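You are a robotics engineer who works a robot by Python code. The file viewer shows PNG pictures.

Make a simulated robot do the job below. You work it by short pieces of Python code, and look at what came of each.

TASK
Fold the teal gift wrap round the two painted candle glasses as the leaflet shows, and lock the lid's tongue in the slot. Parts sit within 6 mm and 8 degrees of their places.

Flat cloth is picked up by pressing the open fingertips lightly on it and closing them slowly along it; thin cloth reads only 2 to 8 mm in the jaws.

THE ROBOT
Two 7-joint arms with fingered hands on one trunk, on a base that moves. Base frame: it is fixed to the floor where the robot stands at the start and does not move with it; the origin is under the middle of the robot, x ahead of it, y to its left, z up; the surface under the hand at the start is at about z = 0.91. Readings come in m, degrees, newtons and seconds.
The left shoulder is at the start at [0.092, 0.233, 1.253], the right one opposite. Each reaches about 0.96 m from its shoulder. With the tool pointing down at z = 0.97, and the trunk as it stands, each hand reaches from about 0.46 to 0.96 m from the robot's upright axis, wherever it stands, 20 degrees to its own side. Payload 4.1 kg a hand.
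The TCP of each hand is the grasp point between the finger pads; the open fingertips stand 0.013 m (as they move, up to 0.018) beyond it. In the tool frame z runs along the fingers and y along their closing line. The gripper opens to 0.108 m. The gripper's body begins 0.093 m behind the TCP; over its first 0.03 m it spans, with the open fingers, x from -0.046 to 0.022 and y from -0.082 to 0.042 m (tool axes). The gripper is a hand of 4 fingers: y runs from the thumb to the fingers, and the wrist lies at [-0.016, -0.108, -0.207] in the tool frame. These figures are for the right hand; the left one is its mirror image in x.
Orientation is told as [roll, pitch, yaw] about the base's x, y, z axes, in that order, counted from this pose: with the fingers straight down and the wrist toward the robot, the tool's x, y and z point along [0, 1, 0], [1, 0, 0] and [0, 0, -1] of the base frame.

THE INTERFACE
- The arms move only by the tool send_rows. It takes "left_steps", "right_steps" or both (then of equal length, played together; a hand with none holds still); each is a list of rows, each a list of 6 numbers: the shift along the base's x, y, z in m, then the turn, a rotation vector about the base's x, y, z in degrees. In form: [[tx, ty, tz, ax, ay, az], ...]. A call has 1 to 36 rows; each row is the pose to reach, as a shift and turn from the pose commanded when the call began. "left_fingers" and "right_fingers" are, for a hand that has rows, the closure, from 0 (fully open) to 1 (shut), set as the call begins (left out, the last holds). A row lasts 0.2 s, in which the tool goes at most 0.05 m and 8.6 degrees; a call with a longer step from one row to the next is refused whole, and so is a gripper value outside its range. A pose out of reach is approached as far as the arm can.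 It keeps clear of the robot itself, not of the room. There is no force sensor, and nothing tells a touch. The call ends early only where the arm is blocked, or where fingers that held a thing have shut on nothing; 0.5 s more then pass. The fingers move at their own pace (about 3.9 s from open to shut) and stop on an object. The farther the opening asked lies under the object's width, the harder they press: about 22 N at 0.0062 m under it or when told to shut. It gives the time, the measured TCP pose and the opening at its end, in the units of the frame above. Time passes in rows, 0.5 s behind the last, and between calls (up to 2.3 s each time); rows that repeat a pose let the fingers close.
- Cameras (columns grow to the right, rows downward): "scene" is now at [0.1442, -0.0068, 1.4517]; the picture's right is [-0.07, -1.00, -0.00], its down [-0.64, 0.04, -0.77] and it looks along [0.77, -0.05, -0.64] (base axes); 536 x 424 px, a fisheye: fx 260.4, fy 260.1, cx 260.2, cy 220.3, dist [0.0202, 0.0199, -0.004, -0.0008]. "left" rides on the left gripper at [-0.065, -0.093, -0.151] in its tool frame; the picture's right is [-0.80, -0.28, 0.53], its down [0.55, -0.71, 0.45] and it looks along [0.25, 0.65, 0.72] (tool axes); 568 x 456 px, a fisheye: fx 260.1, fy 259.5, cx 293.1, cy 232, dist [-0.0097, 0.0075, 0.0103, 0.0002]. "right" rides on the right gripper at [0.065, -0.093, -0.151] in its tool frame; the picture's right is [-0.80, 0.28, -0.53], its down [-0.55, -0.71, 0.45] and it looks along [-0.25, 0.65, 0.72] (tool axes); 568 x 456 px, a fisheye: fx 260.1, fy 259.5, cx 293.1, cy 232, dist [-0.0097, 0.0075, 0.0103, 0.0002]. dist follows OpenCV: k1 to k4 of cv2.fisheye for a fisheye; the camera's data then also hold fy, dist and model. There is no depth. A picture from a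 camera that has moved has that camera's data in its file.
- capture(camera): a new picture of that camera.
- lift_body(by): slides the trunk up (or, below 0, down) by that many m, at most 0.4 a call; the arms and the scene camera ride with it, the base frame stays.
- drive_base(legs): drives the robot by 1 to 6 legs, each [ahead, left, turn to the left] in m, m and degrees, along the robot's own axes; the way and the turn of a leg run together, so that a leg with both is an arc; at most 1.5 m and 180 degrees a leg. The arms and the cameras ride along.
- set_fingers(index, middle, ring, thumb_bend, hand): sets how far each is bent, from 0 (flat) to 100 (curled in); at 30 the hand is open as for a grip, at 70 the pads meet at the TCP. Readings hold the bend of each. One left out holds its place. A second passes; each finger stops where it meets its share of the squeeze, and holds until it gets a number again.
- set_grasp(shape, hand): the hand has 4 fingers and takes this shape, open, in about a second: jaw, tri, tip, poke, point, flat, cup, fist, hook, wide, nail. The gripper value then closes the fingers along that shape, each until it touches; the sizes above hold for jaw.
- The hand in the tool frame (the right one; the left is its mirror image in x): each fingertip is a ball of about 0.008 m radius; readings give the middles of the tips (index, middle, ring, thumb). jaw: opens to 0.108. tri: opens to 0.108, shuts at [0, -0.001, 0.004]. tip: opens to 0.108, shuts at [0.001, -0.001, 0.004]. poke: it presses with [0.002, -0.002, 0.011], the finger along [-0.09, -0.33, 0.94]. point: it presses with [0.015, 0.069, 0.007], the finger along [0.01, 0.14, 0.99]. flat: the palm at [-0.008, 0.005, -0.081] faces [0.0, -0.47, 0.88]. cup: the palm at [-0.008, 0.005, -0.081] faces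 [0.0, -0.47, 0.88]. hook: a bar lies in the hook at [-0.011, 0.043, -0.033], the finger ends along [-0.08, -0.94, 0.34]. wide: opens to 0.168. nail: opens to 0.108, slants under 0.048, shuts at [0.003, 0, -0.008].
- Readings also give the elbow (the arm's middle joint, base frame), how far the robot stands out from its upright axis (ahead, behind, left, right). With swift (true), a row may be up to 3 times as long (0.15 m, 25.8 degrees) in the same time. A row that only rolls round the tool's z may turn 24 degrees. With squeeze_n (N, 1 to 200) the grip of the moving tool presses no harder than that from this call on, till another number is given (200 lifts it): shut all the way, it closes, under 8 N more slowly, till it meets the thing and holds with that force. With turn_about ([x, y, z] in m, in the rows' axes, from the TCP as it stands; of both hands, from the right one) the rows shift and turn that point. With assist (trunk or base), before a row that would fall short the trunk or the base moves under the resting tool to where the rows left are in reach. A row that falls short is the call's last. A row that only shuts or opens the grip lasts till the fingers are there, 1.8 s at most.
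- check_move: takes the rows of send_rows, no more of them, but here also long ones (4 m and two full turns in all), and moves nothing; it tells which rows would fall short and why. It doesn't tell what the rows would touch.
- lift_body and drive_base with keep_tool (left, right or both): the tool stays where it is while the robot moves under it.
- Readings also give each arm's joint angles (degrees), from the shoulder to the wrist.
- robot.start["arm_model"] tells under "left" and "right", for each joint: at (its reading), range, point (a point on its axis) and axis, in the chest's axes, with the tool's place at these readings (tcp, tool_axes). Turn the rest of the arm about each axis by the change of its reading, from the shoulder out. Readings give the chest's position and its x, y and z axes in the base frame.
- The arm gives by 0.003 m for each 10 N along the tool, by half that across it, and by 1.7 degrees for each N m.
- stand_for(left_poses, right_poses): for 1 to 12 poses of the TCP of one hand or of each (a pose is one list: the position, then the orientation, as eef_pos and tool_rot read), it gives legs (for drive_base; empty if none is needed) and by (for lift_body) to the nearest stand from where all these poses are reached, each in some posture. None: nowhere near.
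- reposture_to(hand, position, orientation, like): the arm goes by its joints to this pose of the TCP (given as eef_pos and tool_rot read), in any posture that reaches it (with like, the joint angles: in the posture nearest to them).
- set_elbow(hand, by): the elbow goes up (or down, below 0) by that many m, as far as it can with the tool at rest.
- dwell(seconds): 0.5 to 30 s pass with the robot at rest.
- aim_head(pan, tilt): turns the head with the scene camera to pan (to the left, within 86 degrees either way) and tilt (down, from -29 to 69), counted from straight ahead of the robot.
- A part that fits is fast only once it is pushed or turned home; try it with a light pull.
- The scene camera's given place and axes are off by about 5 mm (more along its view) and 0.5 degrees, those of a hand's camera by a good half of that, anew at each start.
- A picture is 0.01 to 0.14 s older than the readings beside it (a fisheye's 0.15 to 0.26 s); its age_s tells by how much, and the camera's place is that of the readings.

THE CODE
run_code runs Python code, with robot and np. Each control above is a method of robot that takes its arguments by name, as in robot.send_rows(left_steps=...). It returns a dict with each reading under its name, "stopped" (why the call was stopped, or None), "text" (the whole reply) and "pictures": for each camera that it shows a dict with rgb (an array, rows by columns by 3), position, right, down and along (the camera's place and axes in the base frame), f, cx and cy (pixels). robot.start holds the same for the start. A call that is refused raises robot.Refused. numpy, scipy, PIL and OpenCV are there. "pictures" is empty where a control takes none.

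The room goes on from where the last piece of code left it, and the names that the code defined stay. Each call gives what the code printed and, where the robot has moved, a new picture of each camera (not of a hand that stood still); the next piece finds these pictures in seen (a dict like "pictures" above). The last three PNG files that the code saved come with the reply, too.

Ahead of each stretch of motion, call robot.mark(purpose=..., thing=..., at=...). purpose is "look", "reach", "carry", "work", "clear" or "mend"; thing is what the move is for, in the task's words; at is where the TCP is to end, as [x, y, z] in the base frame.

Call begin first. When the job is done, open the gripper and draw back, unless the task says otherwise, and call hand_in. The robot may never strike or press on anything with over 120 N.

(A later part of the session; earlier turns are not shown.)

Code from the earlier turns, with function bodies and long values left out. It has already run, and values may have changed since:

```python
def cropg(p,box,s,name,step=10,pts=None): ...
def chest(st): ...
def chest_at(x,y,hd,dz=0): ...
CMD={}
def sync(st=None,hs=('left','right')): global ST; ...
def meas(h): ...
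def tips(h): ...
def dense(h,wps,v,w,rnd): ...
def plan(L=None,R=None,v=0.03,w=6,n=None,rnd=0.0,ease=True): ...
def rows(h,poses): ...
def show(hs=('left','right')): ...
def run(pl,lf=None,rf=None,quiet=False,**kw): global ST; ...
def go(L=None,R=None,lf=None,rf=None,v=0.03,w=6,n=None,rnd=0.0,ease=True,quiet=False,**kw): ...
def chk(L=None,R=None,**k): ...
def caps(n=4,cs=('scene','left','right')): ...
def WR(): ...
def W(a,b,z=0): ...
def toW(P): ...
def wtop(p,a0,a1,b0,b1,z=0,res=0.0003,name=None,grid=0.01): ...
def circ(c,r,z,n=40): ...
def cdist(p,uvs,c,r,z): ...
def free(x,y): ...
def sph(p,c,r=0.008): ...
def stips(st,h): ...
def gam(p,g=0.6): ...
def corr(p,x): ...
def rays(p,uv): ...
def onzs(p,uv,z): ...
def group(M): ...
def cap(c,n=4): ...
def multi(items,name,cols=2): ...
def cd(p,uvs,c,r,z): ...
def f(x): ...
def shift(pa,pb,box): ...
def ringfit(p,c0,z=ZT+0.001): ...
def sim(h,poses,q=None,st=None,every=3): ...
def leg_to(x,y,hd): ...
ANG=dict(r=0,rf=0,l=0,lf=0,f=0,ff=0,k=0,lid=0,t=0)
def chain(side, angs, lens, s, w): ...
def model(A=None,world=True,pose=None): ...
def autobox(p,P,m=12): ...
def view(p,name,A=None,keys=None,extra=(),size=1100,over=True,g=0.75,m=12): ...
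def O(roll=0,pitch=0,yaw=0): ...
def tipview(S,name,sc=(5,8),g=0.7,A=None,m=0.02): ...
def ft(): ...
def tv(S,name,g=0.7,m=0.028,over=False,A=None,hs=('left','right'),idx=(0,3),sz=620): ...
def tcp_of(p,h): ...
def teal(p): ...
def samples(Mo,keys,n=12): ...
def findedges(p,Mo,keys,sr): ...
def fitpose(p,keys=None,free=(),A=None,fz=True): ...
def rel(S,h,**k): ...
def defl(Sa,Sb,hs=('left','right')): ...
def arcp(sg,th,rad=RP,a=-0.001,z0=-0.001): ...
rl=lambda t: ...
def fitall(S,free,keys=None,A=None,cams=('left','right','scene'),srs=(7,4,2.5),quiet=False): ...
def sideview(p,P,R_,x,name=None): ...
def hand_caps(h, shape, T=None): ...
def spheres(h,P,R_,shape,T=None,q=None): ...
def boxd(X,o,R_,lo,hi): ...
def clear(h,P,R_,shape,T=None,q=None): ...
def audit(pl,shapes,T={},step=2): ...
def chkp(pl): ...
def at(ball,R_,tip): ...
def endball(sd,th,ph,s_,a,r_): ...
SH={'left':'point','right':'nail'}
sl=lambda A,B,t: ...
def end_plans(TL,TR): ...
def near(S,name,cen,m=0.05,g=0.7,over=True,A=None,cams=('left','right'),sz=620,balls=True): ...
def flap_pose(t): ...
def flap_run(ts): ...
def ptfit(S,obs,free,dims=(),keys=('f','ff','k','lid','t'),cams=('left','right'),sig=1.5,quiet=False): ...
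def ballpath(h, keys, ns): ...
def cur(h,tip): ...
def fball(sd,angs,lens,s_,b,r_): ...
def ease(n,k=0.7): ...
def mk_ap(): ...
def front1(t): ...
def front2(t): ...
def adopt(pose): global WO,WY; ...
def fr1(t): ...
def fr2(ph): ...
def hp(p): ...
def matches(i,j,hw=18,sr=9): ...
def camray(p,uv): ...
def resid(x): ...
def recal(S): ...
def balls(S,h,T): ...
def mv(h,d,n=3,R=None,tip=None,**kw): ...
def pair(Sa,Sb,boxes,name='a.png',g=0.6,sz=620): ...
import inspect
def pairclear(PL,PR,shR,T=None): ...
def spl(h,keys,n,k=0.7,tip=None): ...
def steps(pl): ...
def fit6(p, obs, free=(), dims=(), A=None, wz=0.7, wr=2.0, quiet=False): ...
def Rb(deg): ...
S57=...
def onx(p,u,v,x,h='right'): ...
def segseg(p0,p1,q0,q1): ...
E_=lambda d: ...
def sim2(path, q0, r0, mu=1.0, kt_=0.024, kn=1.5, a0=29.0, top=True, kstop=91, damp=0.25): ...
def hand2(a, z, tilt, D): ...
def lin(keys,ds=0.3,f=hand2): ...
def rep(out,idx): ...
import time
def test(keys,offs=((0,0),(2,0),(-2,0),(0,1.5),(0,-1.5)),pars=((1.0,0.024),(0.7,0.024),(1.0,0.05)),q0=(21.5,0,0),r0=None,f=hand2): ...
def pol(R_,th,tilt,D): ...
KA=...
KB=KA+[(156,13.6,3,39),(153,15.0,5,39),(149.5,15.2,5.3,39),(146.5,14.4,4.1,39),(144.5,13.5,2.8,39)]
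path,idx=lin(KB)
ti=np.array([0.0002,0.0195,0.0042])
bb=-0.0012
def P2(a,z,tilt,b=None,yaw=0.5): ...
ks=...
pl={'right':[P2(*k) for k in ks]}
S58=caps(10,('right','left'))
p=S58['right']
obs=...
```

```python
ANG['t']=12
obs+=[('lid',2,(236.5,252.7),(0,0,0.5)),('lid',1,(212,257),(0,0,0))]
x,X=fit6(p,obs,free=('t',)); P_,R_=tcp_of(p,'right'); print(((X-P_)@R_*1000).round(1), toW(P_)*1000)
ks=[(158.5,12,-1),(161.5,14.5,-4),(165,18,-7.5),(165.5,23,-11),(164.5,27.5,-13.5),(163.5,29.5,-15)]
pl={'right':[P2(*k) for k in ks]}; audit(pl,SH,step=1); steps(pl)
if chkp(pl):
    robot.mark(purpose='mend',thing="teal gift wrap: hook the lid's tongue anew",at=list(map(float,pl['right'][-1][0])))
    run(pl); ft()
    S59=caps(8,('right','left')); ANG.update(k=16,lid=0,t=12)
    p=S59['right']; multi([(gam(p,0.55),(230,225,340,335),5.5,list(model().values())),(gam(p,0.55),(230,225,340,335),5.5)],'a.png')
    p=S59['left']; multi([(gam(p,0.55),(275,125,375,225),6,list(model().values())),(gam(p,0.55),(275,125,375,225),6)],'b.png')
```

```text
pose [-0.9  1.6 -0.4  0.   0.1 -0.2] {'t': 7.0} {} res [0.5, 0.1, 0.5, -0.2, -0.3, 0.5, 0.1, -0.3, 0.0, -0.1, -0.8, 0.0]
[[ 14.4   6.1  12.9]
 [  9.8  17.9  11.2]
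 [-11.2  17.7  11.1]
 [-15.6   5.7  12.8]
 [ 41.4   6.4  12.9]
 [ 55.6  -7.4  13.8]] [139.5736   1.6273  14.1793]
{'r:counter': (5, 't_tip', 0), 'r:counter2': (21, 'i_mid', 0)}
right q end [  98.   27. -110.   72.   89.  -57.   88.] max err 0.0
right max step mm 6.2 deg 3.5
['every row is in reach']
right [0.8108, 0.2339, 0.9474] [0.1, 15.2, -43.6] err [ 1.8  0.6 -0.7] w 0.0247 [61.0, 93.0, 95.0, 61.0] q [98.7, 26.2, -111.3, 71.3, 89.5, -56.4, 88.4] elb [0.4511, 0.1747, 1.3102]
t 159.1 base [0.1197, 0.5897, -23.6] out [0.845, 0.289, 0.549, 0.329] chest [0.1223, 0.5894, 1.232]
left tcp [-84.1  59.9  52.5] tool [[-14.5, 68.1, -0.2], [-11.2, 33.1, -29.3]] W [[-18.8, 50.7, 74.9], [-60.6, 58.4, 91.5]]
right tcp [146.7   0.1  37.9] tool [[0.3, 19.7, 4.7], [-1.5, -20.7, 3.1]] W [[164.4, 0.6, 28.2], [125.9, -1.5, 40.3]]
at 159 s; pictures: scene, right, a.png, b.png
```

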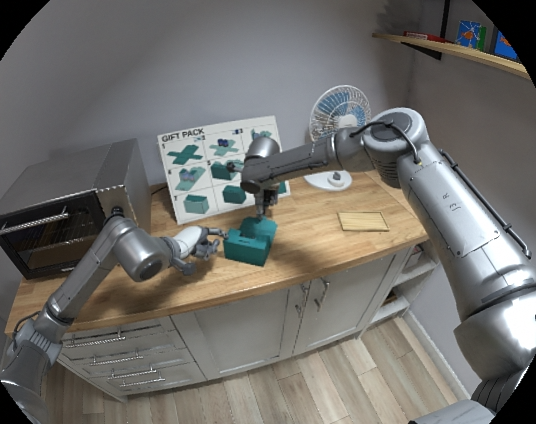

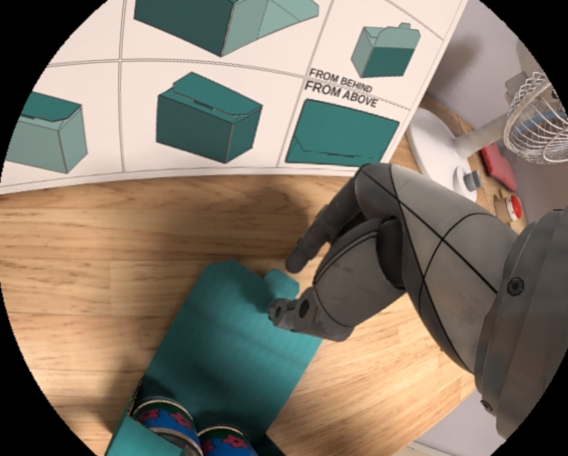

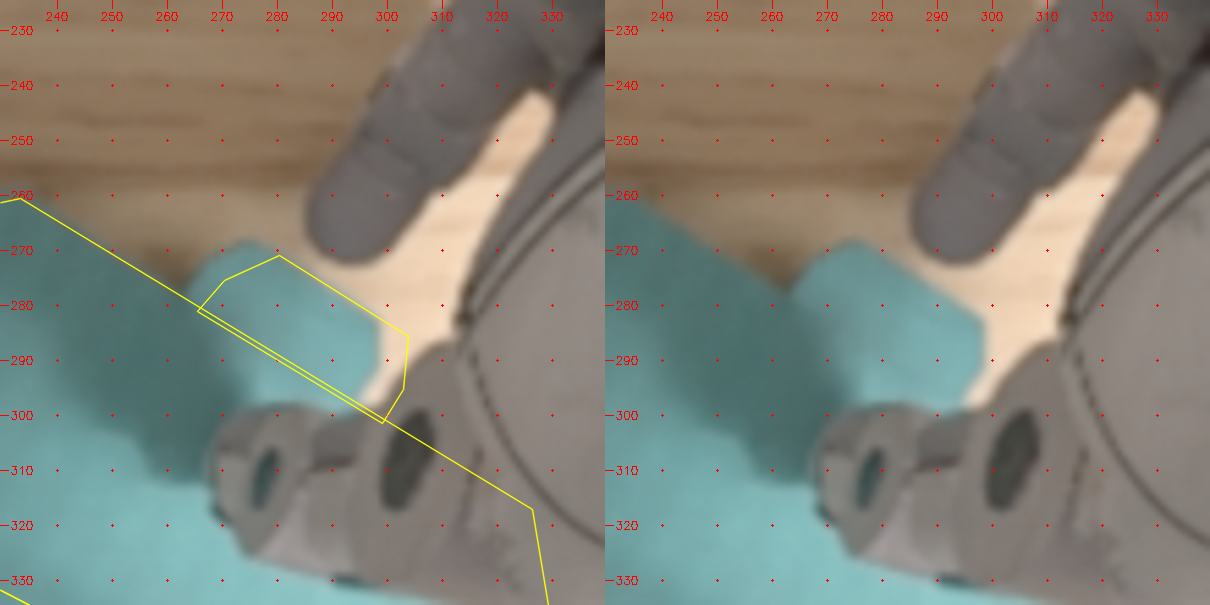

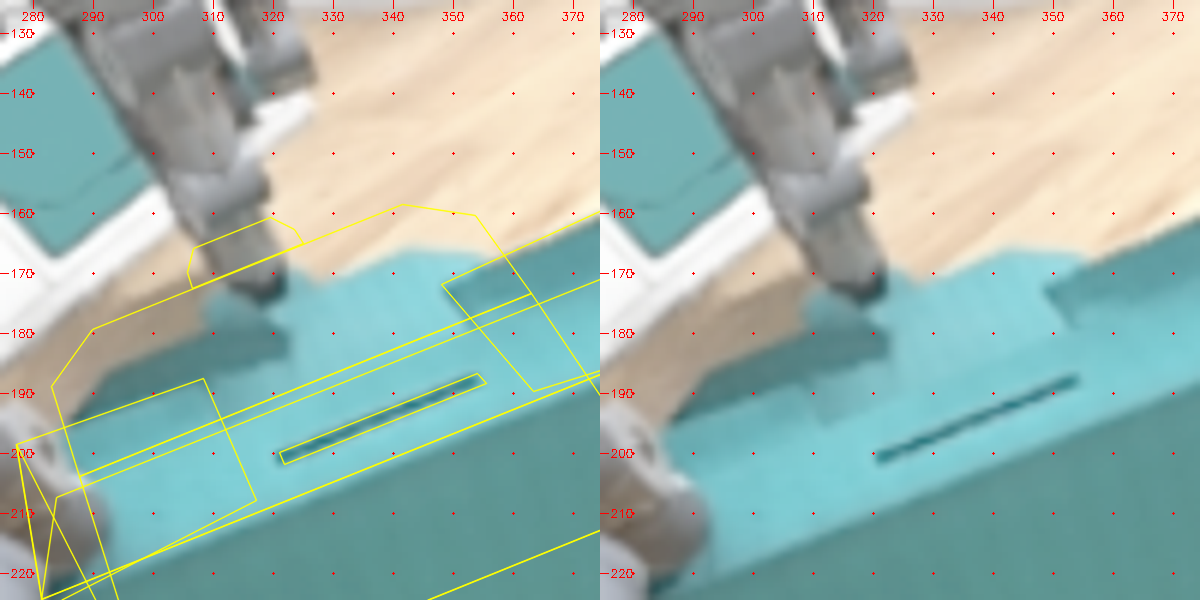

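```python
obs=[('right','t',0,(263.3,277.3)),('right','t',2,(275,267.7)),('right','t',3,(298.5,282.3)),('left','t',5,(328.3,271.5-100)),('left','lid',3,(343,165.3)),('left','t',2,(309,174.5))]
obs+=[('left','f',0,(307.5,276)),('left','f',3,(408.5,236.5)),('left','rf',1,(348.5,173))]
for i in range(2):
    res,pose,cam=ptfit(S59,obs,['k','t'],keys=()); ANG.update(res)
p=S59['right']; P_,R_=tcp_of(p,'right')
M=model(pose=np.r_[(pose[:3]+cam[1])/1000,pose[3]]); tipw=M['t'][[2,3]].mean(0); rootw=M['t'][[0,5]].mean(0); bw=P_+R_@ti
print('tip rel ball',((tipw-bw)@WR()*1000).round(1),'root',((rootw-bw)@WR()*1000).round(1),'cmd ball',(toW(cur('right',ti)[0])*1000).round(1))
src=inspect.getsource(sim2).replace("np.maximum(0.66*(q-20),q+20))","q+13.2+0.34*np.abs(q))").replace("np.clip(r,0.66*(q-20),","np.clip(r,q-13.2-0.34*np.abs(q),"); exec(src); SIM2SRC=src
def test(keys,offs=((0,0),(2,0),(-2,0),(0,1.5),(0,-1.5)),pars=((1.0,0.024,1.5),(0.7,0.05,0.8),(1.0,0.09,0.8)),q0=(21.5,0,0),r0=None,f=hand2,a0=29):
    for mu,kt_,kn in pars:
        s=''
        for da,dz in offs:
            kk=np.array(keys,float); kk[:,0]+=da; kk[:,1]+=dz; path,idx=lin(kk,f=f); out=sim2(path,q0,r0 or q0,mu=mu,kt_=kt_,kn=kn,a0=a0)
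            s+=f' | {out[-1][0].round(0)} m{max(o[0][2] for o in out):.0f} F{max(-o[2].real for o in out):.1f}'
        print(mu,kt_,s)
print('old'); test(KA,a0=27.4)
KC=[(163.5,29.5,-15,40),(163,19,-20,40),(157,17,-20,40),(154,17,-16,40),(153,15,-8,40),(152.5,12,0,40)]
path,idx=lin(KC); rep(sim2(path,[10.5,0,5],[10.5,0,5],a0=27.4),idx); test(KC,q0=(10.5,0,5),a0=27.4)
```

```text
{'k': 10.2, 't': -2.4} {} pose [ 0.2  0.4 -0.  -0.3] cam [-0.8  0.1 -0.9  0.8 -0.1  0.9] res [-0.9  0.1  0.6 -0.1  1.1 -0.4  0.2  0.7 -0.3 -0.6 -0.4  0.  -0.1  0.8
  1.  -0.  -0.8 -0.6]
{'k': 10.2, 't': -2.4} {} pose [ 0.2  0.4 -0.  -0.3] cam [-0.8  0.1 -0.9  0.8 -0.1  0.9] res [-0.9  0.1  0.6 -0.1  1.1 -0.4  0.2  0.7 -0.3 -0.6 -0.4  0.  -0.1  0.8
  1.  -0.  -0.8 -0.6]
tip rel ball [-8.6 -1.1 -4.7] root [-20.5  -1.   -6.4] cmd ball [163.5  -1.2  29.5]
old
1.0 0.024  | [-0.  1. 58.] m58 F1.8 | [-0.  1. 46.] m46 F1.5 | [-0.  2. 66.] m66 F1.6 | [-0.  5. 52.] m52 F1.8 | [-1.  1. 58.] m60 F1.9
0.7 0.05  | [-0.  3. 47.] m47 F1.6 | [ 0. -0.  8.] m32 F1.5 | [-0.  5. 51.] m51 F1.1 | [-0.  7. 40.] m40 F1.1 | [-0.  1. 48.] m49 F2.1
1.0 0.09  | [-0.  6. 37.] m37 F1.2 | [ 0. -0.  2.] m24 F2.1 | [-0. 14. 19.] m33 F1.7 | [-0.  9. 29.] m29 F1.0 | [-0.  1. 39.] m41 F3.7
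[10.  0.  5.] rest [10.  0.  5.] F 0 {}
[11.  0.  5.] rest [10.  0.  5.] F (-0+0j) {'i2': (0.0, 1.0, 12, 47)}
[11.  1.  6.] rest [10.  0.  5.] F (-0.2-0j) {'i2': (0.1, 1.0, 12, 43), 'tn1': (np.float64(0.0), np.float64(-0.1), 16, -102)}
[ 5. 10. 27.] rest [10.  0.  5.] F (-1.3-0.5j) {'i2': (1.1, 0.8, 12, 35), 'tn1': (np.float64(0.4), np.float64(-0.1), 14, -105)}
[-1.  9. 69.] rest [10.  0. 33.] F (-0.7-7.3j) {'i2': (2.1, -1.0, 7, 13), 'tn1': (np.float64(9.8), np.float64(-0.1), 13, -98)}
1.0 0.024  | [-1.  9. 69.] m69 F1.3 | [-0.  5. 68.] m68 F1.4 | [-0. -0. 96.] m96 F2.0 | [-0. 14. 50.] m50 F1.3 | [-1.  1. 86.] m86 F2.1
0.7 0.05  | [-1. 11. 50.] m50 F1.1 | [-0.  9. 50.] m50 F1.1 | [-0.  2.  7.] m11 F2.5 | [-0. 15. 40.] m40 F1.1 | [-0. 12. 41.] m51 F1.8
1.0 0.09  | [-0. 19. 16.] m28 F2.4 | [-0. 16. 18.] m31 F2.0 | [-0.  3.  6.] m8 F3.0 | [-1. 17. 27.] m27 F1.3 | [-0. 17. 19.] m29 F2.8
at 159 s; pictures: none, as the robot has not moved
```

```python
SIM2SRC=SIM2SRC.replace("Fn=kn*(rr-d)*(1 if nm==n else 8)","Fn=(rr-d)*(kn if nm=='i' else 2.5)"); exec(SIM2SRC)
PARS=((1.0,0.024,1.5),(0.7,0.024,0.8),(0.7,0.05,1.0),(1.0,0.09,1.0))
def mk(x): return [(163,21,-17,40),(x[0],x[1],x[2],40),(x[3],x[4],x[5],x[6]),(x[7],x[8],x[9],x[6]),(x[10],11.5,7,x[6])]
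def score(x):
    s=[]
    for (mu,kt_,kn),(da,dz) in zip(PARS*3,[(1.5,0),(1.5,1),(1.5,-1),(1.5,0),(-1.5,0),(-1.5,-1),(-1.5,1),(-1.5,0),(0,1),(0,-1),(0,1),(0,-1)]):
        kk=np.array(mk(x),float); kk[:,0]+=da; kk[:,1]+=dz; path,idx=lin(kk,ds=0.5); out=sim2(path,(10.2,0,0),(10.2,0,0),mu=mu,kt_=kt_,kn=kn,a0=27.2)
        ex=max(-o[2].real+0.45*o[2].imag for o in out)
        s.append(max(0,72-out[-1][0][2])**1.3*0.1+max(0,ex-1.5)*2+max(0,max(o[0][1] for o in out)-22)*0.1)
    return np.mean(s)+0.3*max(s)
x0=np.array([158,19.5,-17, 155,18,-12,31, 153.5,14,-2,152.5]); rng=np.random.default_rng(0); t0=time.time(); best=(score(x0),x0); print(best[0],time.time()-t0)
sg=np.array([1.5,2,3,1.5,2,3,1.5,1,2,2,1])
while time.time()-t0<80:
    x=best[1]+sg*rng.normal(size=11)*(rng.random(11)<0.4); x[2]=np.clip(x[2],-22,-8); x[6]=max(x[6],28); x[[1,4,8]]=np.maximum(x[[1,4,8]],12)
    s=score(x)
    if s<best[0]: best=(s,x)
print(best[0],np.array(mk(best[1])).round(1).tolist())
KC=mk(best[1])
for mu,kt_,kn in PARS[::3]:
    path,idx=lin(KC); rep(sim2(path,[10.2,0,0],[10.2,0,0],a0=27.2,mu=mu,kt_=kt_,kn=kn),idx)
test(KC,q0=(10.2,0,0),a0=27.2,pars=PARS)
```

```text
10.7170485027975 2.2457644939422607
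3.341865388047191 [[163.0, 21.0, -17.0, 40.0], [160.8, 13.4, -22.0, 40.0], [154.4, 15.0, -20.2, 35.2], [154.1, 13.6, -3.2, 35.2], [152.7, 11.5, 7.0, 35.2]]
[10.  0.  0.] rest [10.  0.  0.] F 0 {}
[10.  1.  2.] rest [10.  0.  0.] F (-0.3-0.1j) {'i2': (0.2, 1.0, 12, 47), 'tn1': (np.float64(0.1), np.float64(-0.1), 21, -102)}
[-0. 14. 40.] rest [10.  0. 13.] F (0.3-1j) {'i2': (0.8, -1.0, 12, 30), 'tn1': (np.float64(2.2), np.float64(0.0), 20, -104)}
[-0.  2. 82.] rest [10.  0. 41.] F (-2.6-3.2j) {'i2': (1.6, -1.0, 10, 6), 't1': (np.float64(4.9), np.float64(-0.3), 20, -92)}
[10.  0.  0.] rest [10.  0.  0.] F 0 {}
[10.  2.  1.] rest [10.  0.  0.] F (-0.4-0.1j) {'i2': (0.3, 1.0, 12, 47), 'tn1': (np.float64(0.1), np.float64(-0.1), 21, -102)}
[ 0. 20. 11.] rest [10.  0.  0.] F (-1.4-0.7j) {'i2': (1.8, 0.2, 12, 30), 't1': (np.float64(3.3), np.float64(-0.1), 25, -110), 'tn1': (np.float64(1.9), np.float64(-0.0), 20, 70)}
[-1.  9. 52.] rest [10.  0. 21.] F (-3.7-6.8j) {'i2': (3.7, -0.6, 12, 20), 't1': (np.float64(9.7), np.float64(-0.2), 21, -98)}
1.0 0.024  | [-0.  2. 82.] m82 F2.6 | [-0.  0. 76.] m76 F1.4 | [-0.  9. 75.] m75 F3.9 | [-0.  7. 74.] m74 F2.1 | [-0.  1. 84.] m84 F2.8
0.7 0.024  | [-0.  0. 81.] m81 F1.7 | [-0.  0. 72.] m72 F1.4 | [-0.  1. 88.] m88 F2.5 | [-0.  5. 73.] m73 F1.4 | [-0.  1. 79.] m79 F1.8
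0.7 0.05  | [-0.  6. 65.] m65 F2.8 | [-0.  4. 63.] m63 F2.6 | [-1. 10. 61.] m61 F3.1 | [-0.  8. 61.] m61 F2.3 | [-0.  3. 67.] m67 F3.3
1.0 0.09  | [-1.  9. 52.] m52 F3.7 | [-0.  7. 49.] m49 F3.4 | [-1. 12. 52.] m52 F4.7 | [-0. 11. 48.] m48 F3.5 | [-1.  6. 56.] m56 F3.9
at 159 s; pictures: none, as the robot has not moved
```

```python
ti=np.array([0.0004,0.0171,0.0042]); bb=-0.002
ks=[(163.5,27.5,-16),(164.7,22,-18.5),(163.5,16.3,-20.5),(159.5,14.5,-21),(156,14.7,-20.5),(154.5,15,-19.5)]
pl={'right':[P2(*k) for k in ks]}; audit(pl,SH,step=1); steps(pl)
if chkp(pl):
    run(pl,rf=0.815); ft()
    S60=caps(8,('right','left')); ANG.update(k=10,lid=1,t=2)
    p=S60['right']; multi([(gam(p,0.55),(230,215,340,325),5.5,list(model().values())),(gam(p,0.55),(230,215,340,325),5.5)],'a.png')
    p=S60['left']; multi([(gam(p,0.55),(275,125,375,225),6,list(model().values())),(gam(p,0.55),(275,125,375,225),6)],'b.png')
```

```text
{'r:counter': (6, 'i_tip', 3), 'r:counter2': (18, 'i_mid', 3), 'r:leaflet': (59, 'i_prox', 2)}
right q end [  96.   26. -109.   68.   94.  -58.   83.] max err 0.0
right max step mm 5.3 deg 2.5
['every row is in reach']
right [0.8045, 0.2382, 0.9364] [0.1, 19.6, -43.5] err [0.5 1.4 2.2] w 0.0209 [62.0, 93.0, 95.0, 62.0] q [97.4, 25.0, -110.4, 67.7, 95.3, -57.2, 82.9] elb [0.4592, 0.1784, 1.2968]
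t 160.7 base [0.1197, 0.5897, -23.6] out [0.844, 0.289, 0.549, 0.325] chest [0.1222, 0.5894, 1.2307]
left tcp [-84.1  59.9  52.6] tool [[-15.2, 66.4, 0.7], [-11.2, 33.1, -29.3]] W [[-20.2, 49.7, 73.9], [-60.5, 58.5, 91.6]]
right tcp [139.2  -1.2  26.9] tool [[0.9, 18.0, 3.9], [-0.4, -19.4, 2.6]] W [[154.8, -0.1, 17.2], [120.0, -1.7, 31.0]]
at 161 s; pictures: scene, right, a.png, b.png
```

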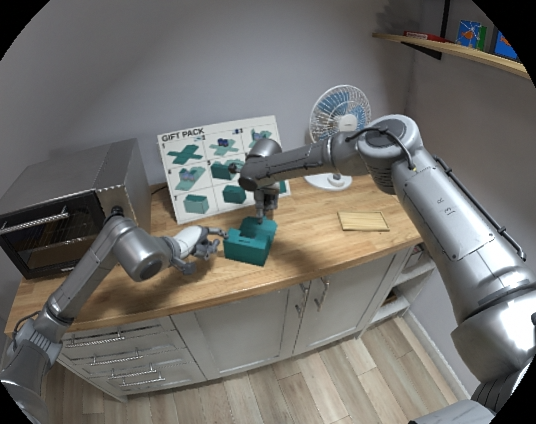

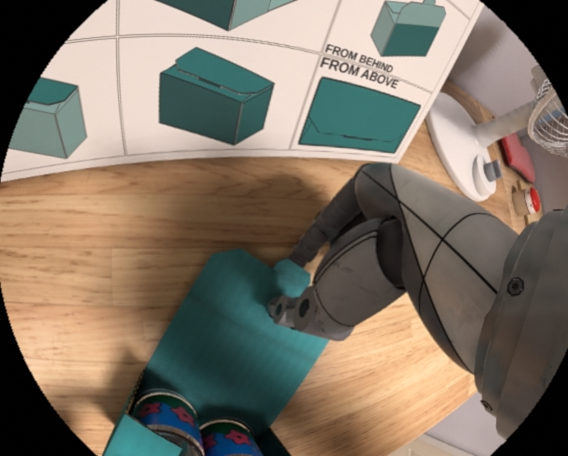

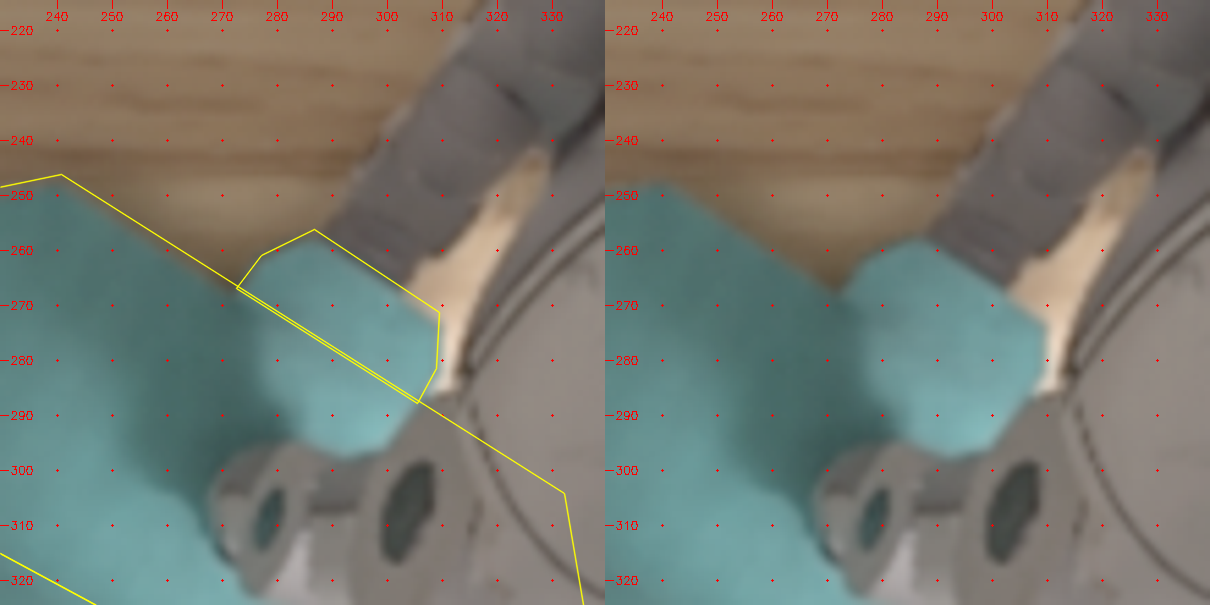

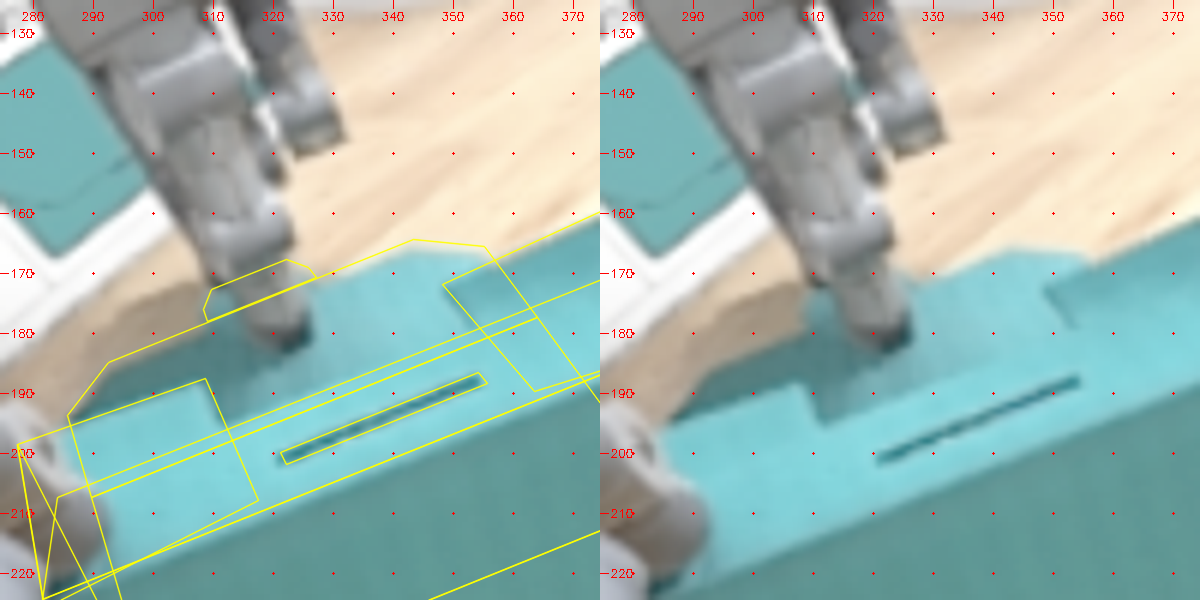

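```python
ks=[(154.4,14.9,-18),(154.3,14.5,-14.5),(154.1,14,-10),(153.8,13.2,-5.5),(153.3,12,-1.5),(152.7,10.8,1.5),(152.2,10.1,3)]
pl={'right':[P2(*k) for k in ks]}
robot.mark(purpose='work',thing="teal gift wrap: bend the lid's tongue",at=list(map(float,pl['right'][-1][0])))
run(pl); ft()
S61=caps(8,('right','left')); ANG.update(k=0,lid=2,t=80)
def look2(S,name='a.png',br=(240,225,340,325),bl=(275,135,375,235)):
    multi([(gam(S[c],0.55),b,600/(b[2]-b[0]))+((list(model().values()),) if o else ()) for c,b in(('right',br),('left',bl)) for o in(1,0)],name)
look2(S61)
def boxshift(Sa,Sb): print('box shift',[shift(Sa['left'],Sb['left'],b)[0] for b in((370,160,420,245),(290,240,340,285),(420,200,480,280))])
boxshift(S57,S61)
```

```text
right [0.8028, 0.24, 0.9255] [0.1, -3.0, -43.5] err [ 2.3 -0.2  2.6] w 0.0187 [62.0, 93.0, 95.0, 64.0] q [101.4, 25.9, -123.0, 86.6, 60.9, -54.2, 121.1] elb [0.4528, 0.1781, 1.3248]
t 162.5 base [0.1197, 0.5897, -23.6] out [0.813, 0.289, 0.549, 0.318] chest [0.1213, 0.5887, 1.2304]
left tcp [-84.4  59.9  52.5] tool [[-14.9, 68.6, 0.2], [-11.2, 33.1, -29.3]] W [[-18.5, 50.2, 74.6], [-60.8, 58.5, 91.5]]
right tcp [136.7  -1.   16. ] tool [[0.3, 17.4, 3.8], [-0.5, -17.8, 3.6]] W [[154.3, -0.6, 13.1], [119.1, -1.7, 11.5]]
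box shift [array([-0.11,  0.58]), array([-1.01, -0.15]), array([-0.52,  0.18])]
at 163 s; pictures: scene, right, a.png
```

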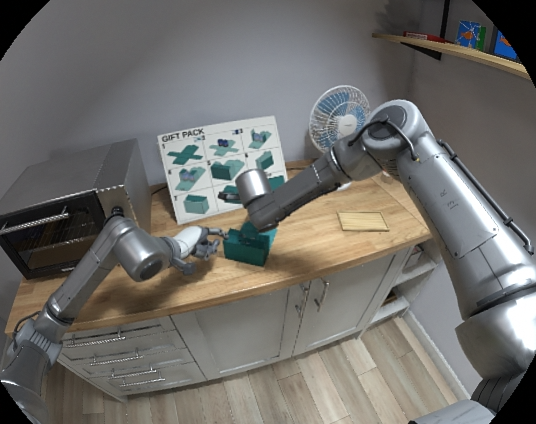

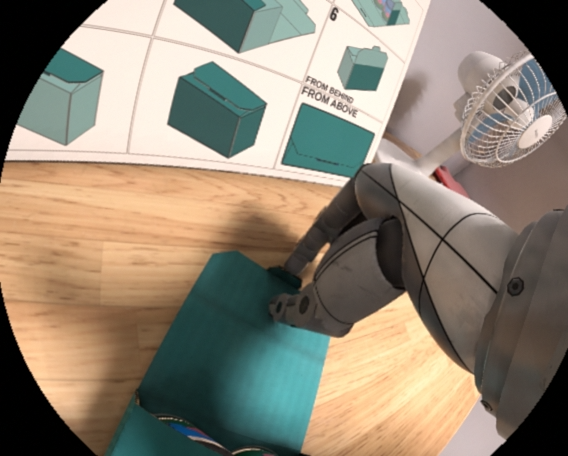

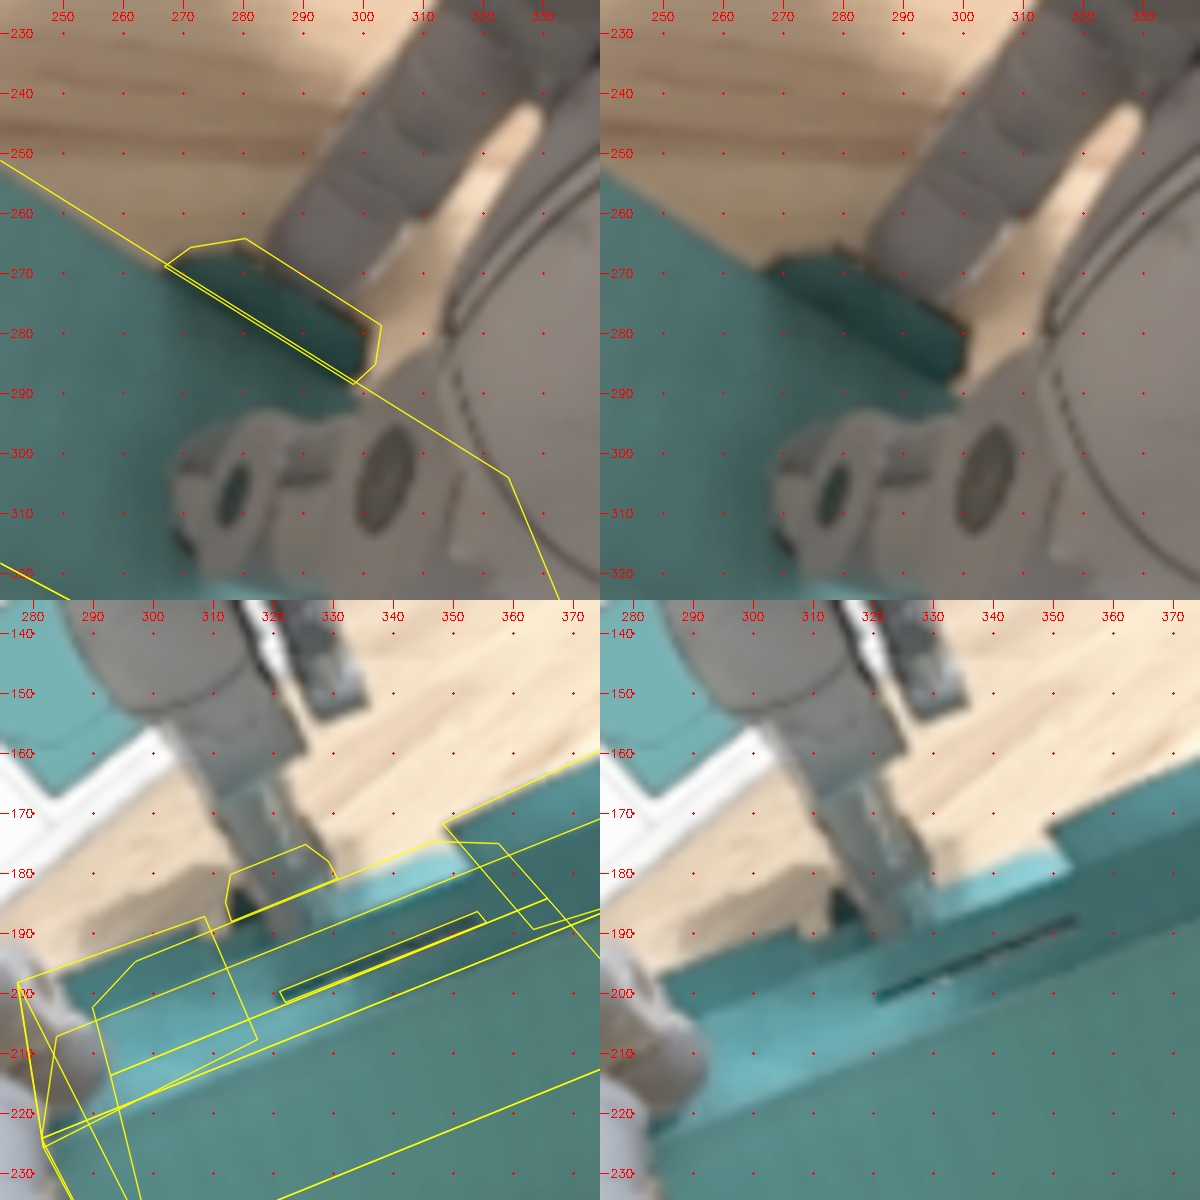

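```python
P0,R0c=CMD['right']; w0=toW(P0)*1000; print(w0.round(1))
ps=[(W(a/1e3,w0[1]/1e3,z/1e3),O(0,-t,0.5)) for a,z,t in((133,13.9,4.8),(130.5,13.9,6),(128.3,13.6,6.2),(127,13.4,6))]
run({'right':ps},rf=0.91); ft()
S62=caps(8,('right','left')); ANG.update(k=0,lid=0,t=145)
look2(S62); boxshift(S57,S62)
```

```text
[134.9  -2.6  13.4]
right [0.7964, 0.2469, 0.9227] [0.2, -6.1, -43.4] err [ 1.6  1.2 -0.2] w 0.013 [71.0, 95.0, 97.0, 65.0] q [101.2, 25.9, -123.7, 89.6, 55.5, -56.9, 126.7] elb [0.4506, 0.1787, 1.3223]
t 164.1 base [0.1197, 0.5897, -23.6] out [0.799, 0.289, 0.55, 0.317] chest [0.1208, 0.5898, 1.2313]
left tcp [-84.1  60.1  52.7] tool [[-14.7, 67.6, -0.7], [-11.2, 33.1, -29.3]] W [[-19.5, 51.1, 75.6], [-60.7, 58.9, 91.8]]
right tcp [127.3  -0.5  13.2] tool [[1.7, 7.0, 2.2], [2.2, -4.6, 0.0]] W [[134.5, 1.3, 11.8], [122.7, 1.6, 12.7]]
box shift [array([1.63, 2.42]), array([0.08, 0.11]), array([-2.11,  8.28])]
at 164 s; pictures: scene, right, a.png
```

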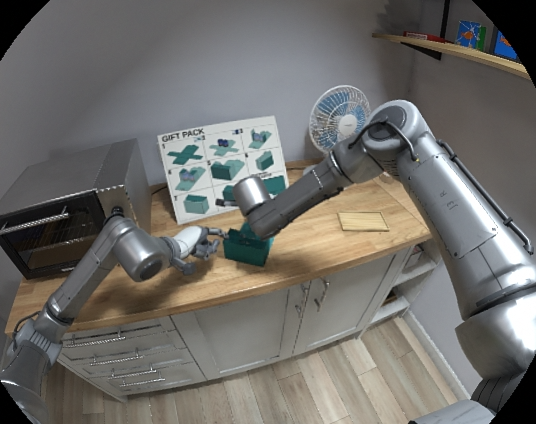

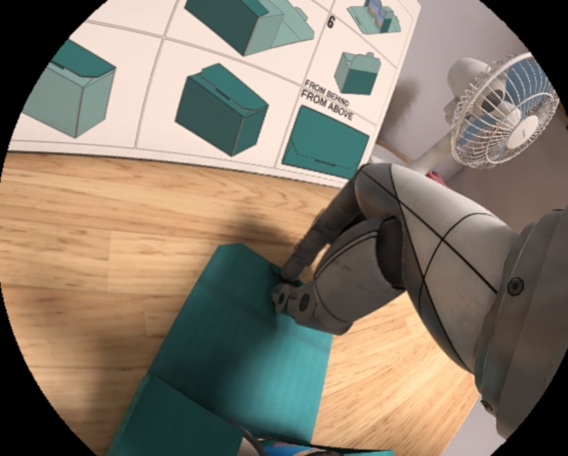

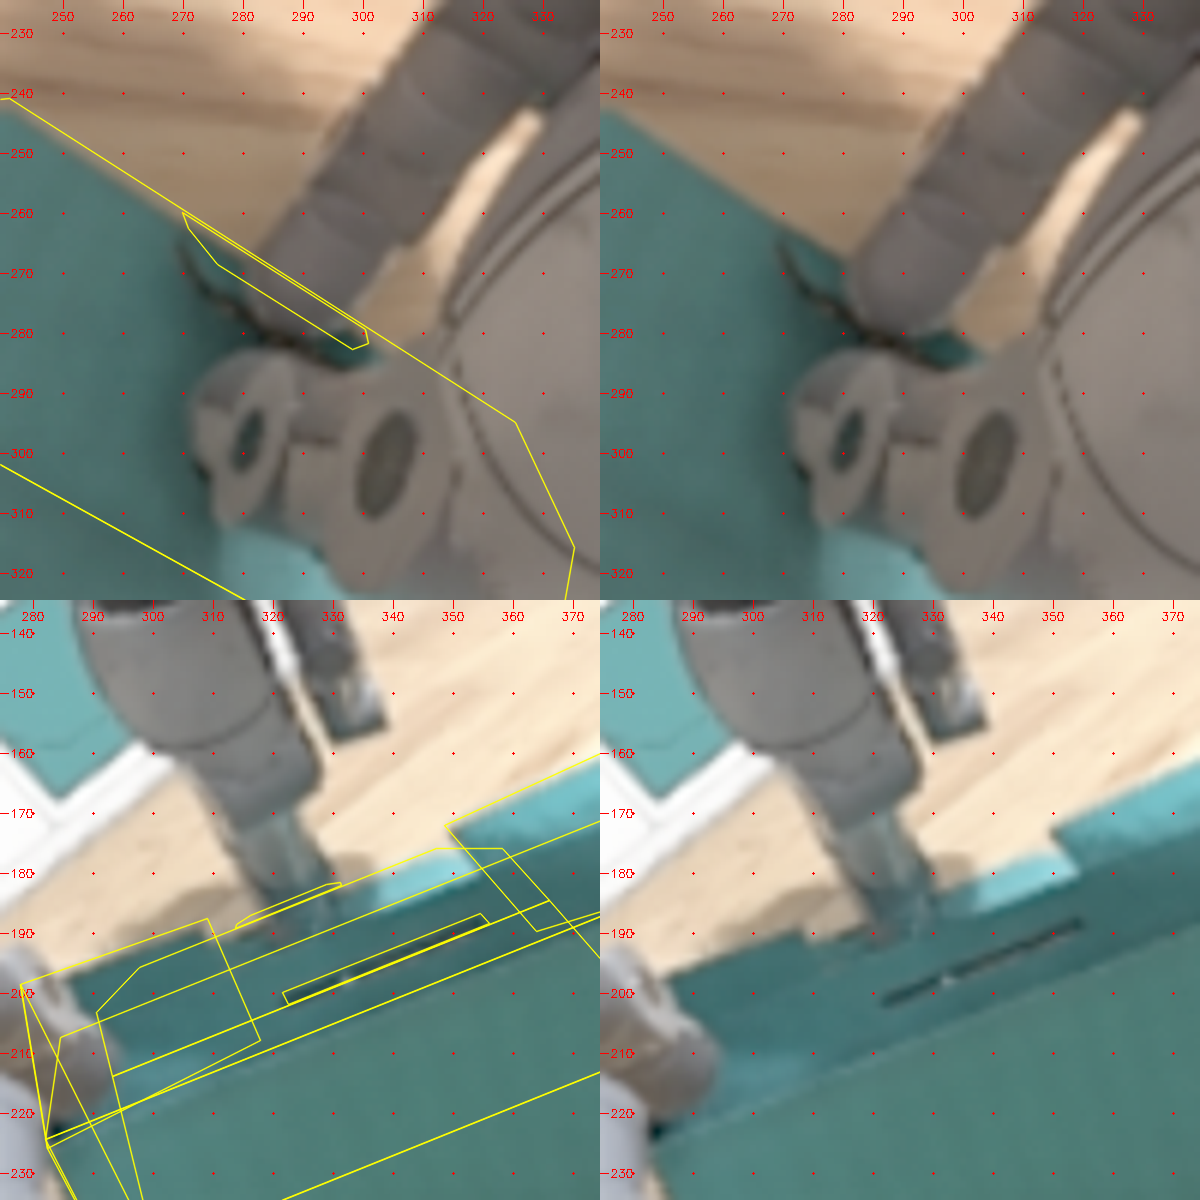

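```python
ps=[]; n=14; e=ease(n)
for i in range(n):
    t=0.2*(i+1); ti=np.array([0.0005,min(0.012+0.0138*(t+0.05),0.0475),0.0042])
    u=min(t/1.4,1); a=139.5+19*(1-np.cos(np.pi*u))/2; z=np.interp(t,[0,0.4,0.8,1.6,2.8],[10.5,16,17,15,13.5])
    ps.append(P2(a,z,6-30*e[i],b=-0.002+0.005*e[i],yaw=0.5))
pl={'right':ps}; TO=[[0.0005,0.0475,0.0042],[0,0,0],[0,0,0],[-0.005,-0.0475,0.003]]; audit(pl,SH,step=1); steps(pl)
if chkp(pl):
    robot.mark(purpose='reach',thing="teal gift wrap: edge of the lid",at=list(map(float,ps[-1][0])))
    run(pl,rf=0.25); ft()
    S63=caps(8,('right','left')); ANG.update(k=10,lid=0,t=90)
    look2(S63,br=(240,195,340,295)); boxshift(S57,S63)
```

```text
{'r:counter': (7, 'i_tip', 0), 'r:counter2': (22, 'i_mid', 0), 'r:glass': (48, 'thenar', 0), 'hands': (52, 'i_prox', 'cam', 0)}
right q end [  98.   26. -107.   68.   99.  -61.   80.] max err 0.0
right max step mm 3.5 deg 3.0
['every row is in reach']
right [0.7922, 0.2575, 0.9455] [-0.2, 23.8, -43.5] err [ 1.5  1.4 -0.7] w 0.0804 [39.0, 93.0, 95.0, 41.0] q [98.5, 25.0, -109.0, 68.5, 100.1, -59.6, 81.1] elb [0.4544, 0.1827, 1.3072]
t 167.1 base [0.1197, 0.5897, -23.6] out [0.828, 0.289, 0.55, 0.322] chest [0.1234, 0.5894, 1.2321]
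left tcp [-84.1  60.1  52.7] tool [[-15.7, 68.2, -0.1], [-11.2, 33.1, -29.3]] W [[-18.7, 49.7, 75.5], [-60.6, 58.7, 91.8]]
right tcp [116.9   4.1  36. ] tool [[-0.3, 48.2, 3.9], [-5.6, -47.6, 2.0]] W [[159.4, 4.3, 13.0], [72.6, -1.9, 53.4]]
box shift [array([-0.59, -0.58]), array([-1.38,  0.38]), array([-0.47, -1.28])]
at 167 s; pictures: scene, right, a.png
```

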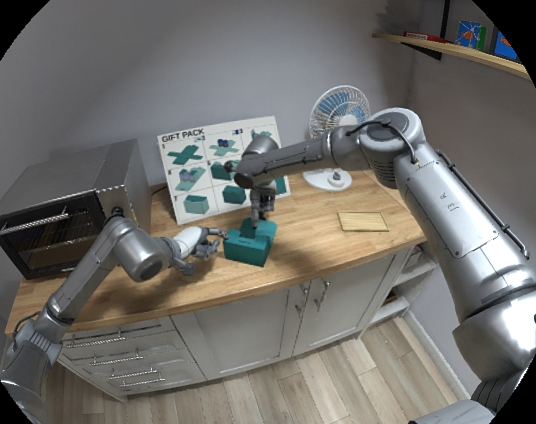

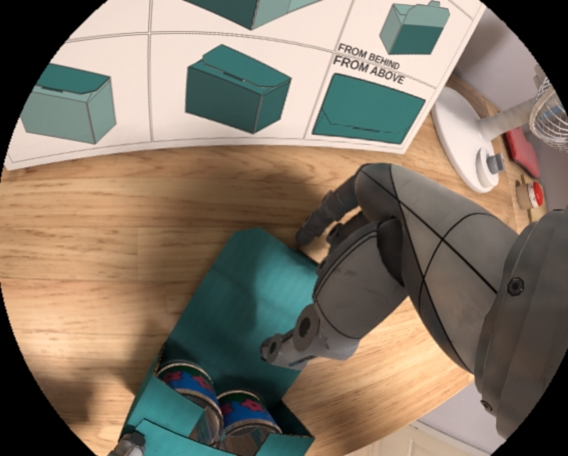

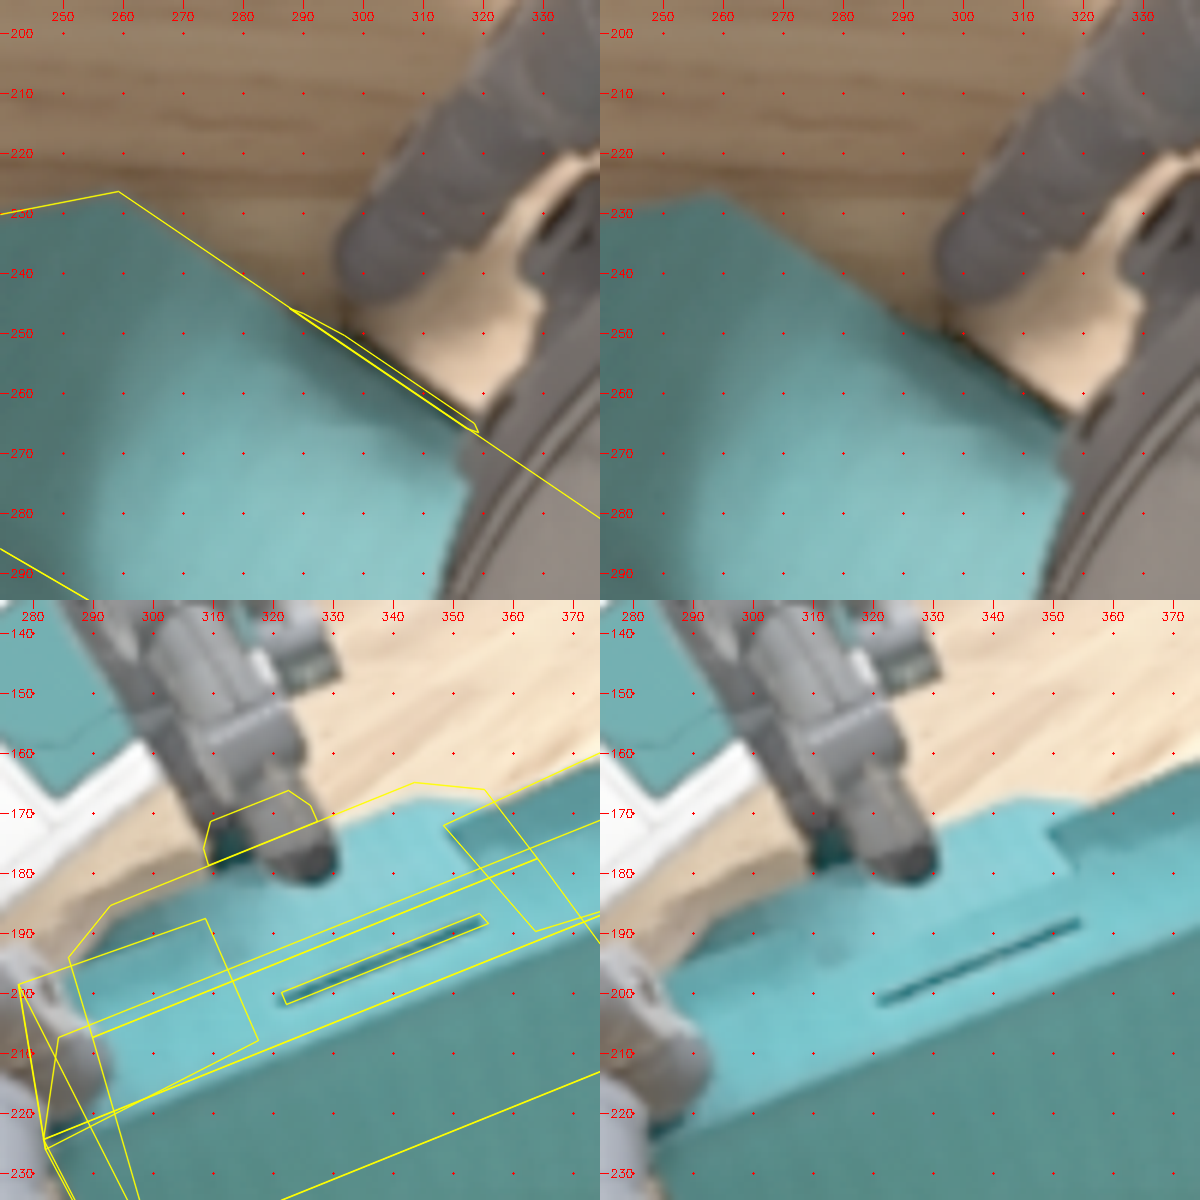

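```python
obs=[('right','t',0,(288,246.5)),('right','t',2,(297,250)),('right','lid',2,(258.7,226.2)),('left','lid',3,(344,167)),('left','t',0,(310,180))]
obs+=[('left','f',0,(307.5,276)),('left','f',3,(408.5,236.5)),('left','rf',1,(348.7,173))]
for i in range(2):
    res,pose,cam=ptfit(S63,obs,['k','t'],keys=()); ANG.update(res)
ti=np.array([-0.0003,0.048,0.004])
p=S63['right']; P_,R_=tcp_of(p,'right')
M=model(pose=np.r_[(pose[:3]+cam[1])/1000,pose[3]]); rootw=M['t'][[0,5]].mean(0); bw=P_+R_@ti
print('root rel',((rootw-bw)@WR()*1000).round(1),'cmd ball',(toW(cur('right',ti)[0])*1000).round(1))
for uv,x in(((303.3,237.5),0),((312,223.5),0.5),((321,211),1)): print(uv,onx(p,*uv,x))
def hand3(a,z,sl_): return {'i':(complex(a,z),90-sl_,0,7)}
def kball(k,lid,s,a0=28.0,r=7.8):
    c=complex(a0,0.8)+70.5*E_(k)+s*E_(k+lid)+r*E_(k+lid-90); return c.real,c.imag
def eball(k,lid,slant,h,a0=28.0):
    c=complex(a0,0.8)+70.5*E_(k)+47.3*E_(k+lid)-7.8*E_(180-slant)-h*E_(90-slant); return c.real,c.imag,slant
KD=[(158.5,13.5,33),(153,11.5,33),(148,12,33),eball(14,2,33,5),eball(25,6,30,5),eball(40,10,22,5),eball(55,12,12,5),eball(70,14,4,5),kball(84,17,41.5)+(0,),kball(88.5,28,40)+(-1,),kball(89,45,38)+(-1,),kball(89,62,36)+(-1,)]
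print(np.array(KD).round(1).tolist())
path,idx=lin(KD,f=hand3); rep(sim2(path,[9,0,89],[9,0,89],a0=28),idx); test(KD,q0=(9,0,89),a0=28,f=hand3,pars=((1,0.03,1.5),(0.7,0.03,0.8),(1.4,0.03,0.8)))
```

```text
{'k': 9.0, 't': 88.0} {} pose [-0.5  0.8  0.  -0.4] cam [-0.1 -0.1 -0.8  0.1  0.1  1. ] res [ 0.4 -0.5  0.1  0.1  0.2  0.6 -0.2 -0.4 -0.4  0.  -0.6 -0.3 -0.  -0.
  0.6  0.4]
{'k': 9.0, 't': 88.0} {} pose [-0.5  0.8  0.  -0.4] cam [-0.1 -0.1 -0.8  0.1  0.1  1. ] res [ 0.4 -0.5  0.1  0.1  0.2  0.6 -0.2 -0.4 -0.4  0.  -0.6 -0.3 -0.  -0.
  0.6  0.4]
root rel [-16.   -5.    6.7] cmd ball [159.    2.2  13.5]
(303.3, 237.5) [ 0.  47.4  3.6]
(312, 223.5) [ 0.5 57.9 -5.2]
(321, 211) [  1.   65.4 -15.7]
[[158.5, 13.5, 33.0], [153.0, 11.5, 33.0], [148.0, 12.0, 33.0], [145.7, 22.5, 33.0], [136.7, 46.7, 30.0], [117.8, 74.8, 22.0], [93.5, 95.6, 12.0], [64.5, 108.6, 4.0], [35.1, 113.1, 0.0], [19.0, 110.6, -1.0], [8.4, 104.0, -1.0], [1.5, 95.6, -1.0]]
[ 9.  0. 89.] rest [ 9.  0. 89.] F 0 {}
[ 9. -1. 88.] rest [ 9.  0. 89.] F (-2.6-0.4j) {'i1': (1.0, 0.9, 47, 33), 'i2': (1.0, 0.9, 0, 33)}
[13.  3. 88.] rest [ 9.  0. 89.] F (-1.5-0.3j) {'i1': (0.5, 1.0, 47, 33), 'i2': (0.5, 1.0, 0, 33)}
[25.  6. 89.] rest [ 9.  0. 89.] F (-0.1+0.2j) {'i1': (0.1, -1.0, 47, 30), 'i2': (0.1, -1.0, 0, 30)}
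[40. 10. 89.] rest [13.  0. 89.] F (-0.1+0.4j) {'i1': (0.1, -1.0, 47, 22), 'i2': (0.1, -1.0, 0, 22)}
[55. 12. 89.] rest [23.  0. 89.] F (-0.3+0.4j) {'i1': (0.2, -1.0, 47, 12), 'i2': (0.2, -1.0, 0, 12)}
[70. 14. 89.] rest [33.  0. 89.] F (-0.4+0.5j) {'i1': (0.2, -1.0, 47, 4), 'i2': (0.2, -1.0, 0, 4)}
[85. 14. 89.] rest [43.  0. 89.] F (-0.6+0.4j) {'i1': (0.5, -1.0, 41, -9)}
[91. 21. 89.] rest [47.  0. 89.] F (-0.5-0.9j) {'i1': (0.8, 0.8, 39, -22)}
[91. 40. 89.] rest [47. 13. 89.] F (-0.4-1.4j) {'i1': (1.2, 0.7, 37, -41)}
[90. 59. 89.] rest [47. 25. 89.] F (-0.2-1.6j) {'i1': (1.5, 0.4, 35, -59)}
1 0.03  | [90. 59. 89.] m89 F3.2 | [88. 61. 89.] m89 F1.5 | [91. 58. 89.] m89 F3.9 | [89. 58. 89.] m89 F3.9 | [91. 59. 89.] m89 F1.4
0.7 0.03  | [90. 56. 89.] m89 F0.7 | [90. 55. 89.] m89 F0.7 | [91. 57. 89.] m89 F0.9 | [90. 55. 89.] m89 F0.7 | [91. 58. 89.] m89 F0.7
1.4 0.03  | [88. 62. 89.] m89 F2.4 | [85. 66. 89.] m89 F1.9 | [91. 57. 89.] m89 F4.4 | [87. 61. 89.] m89 F3.1 | [88. 62. 89.] m89 F1.7
at 167 s; pictures: none, as the robot has not moved
```

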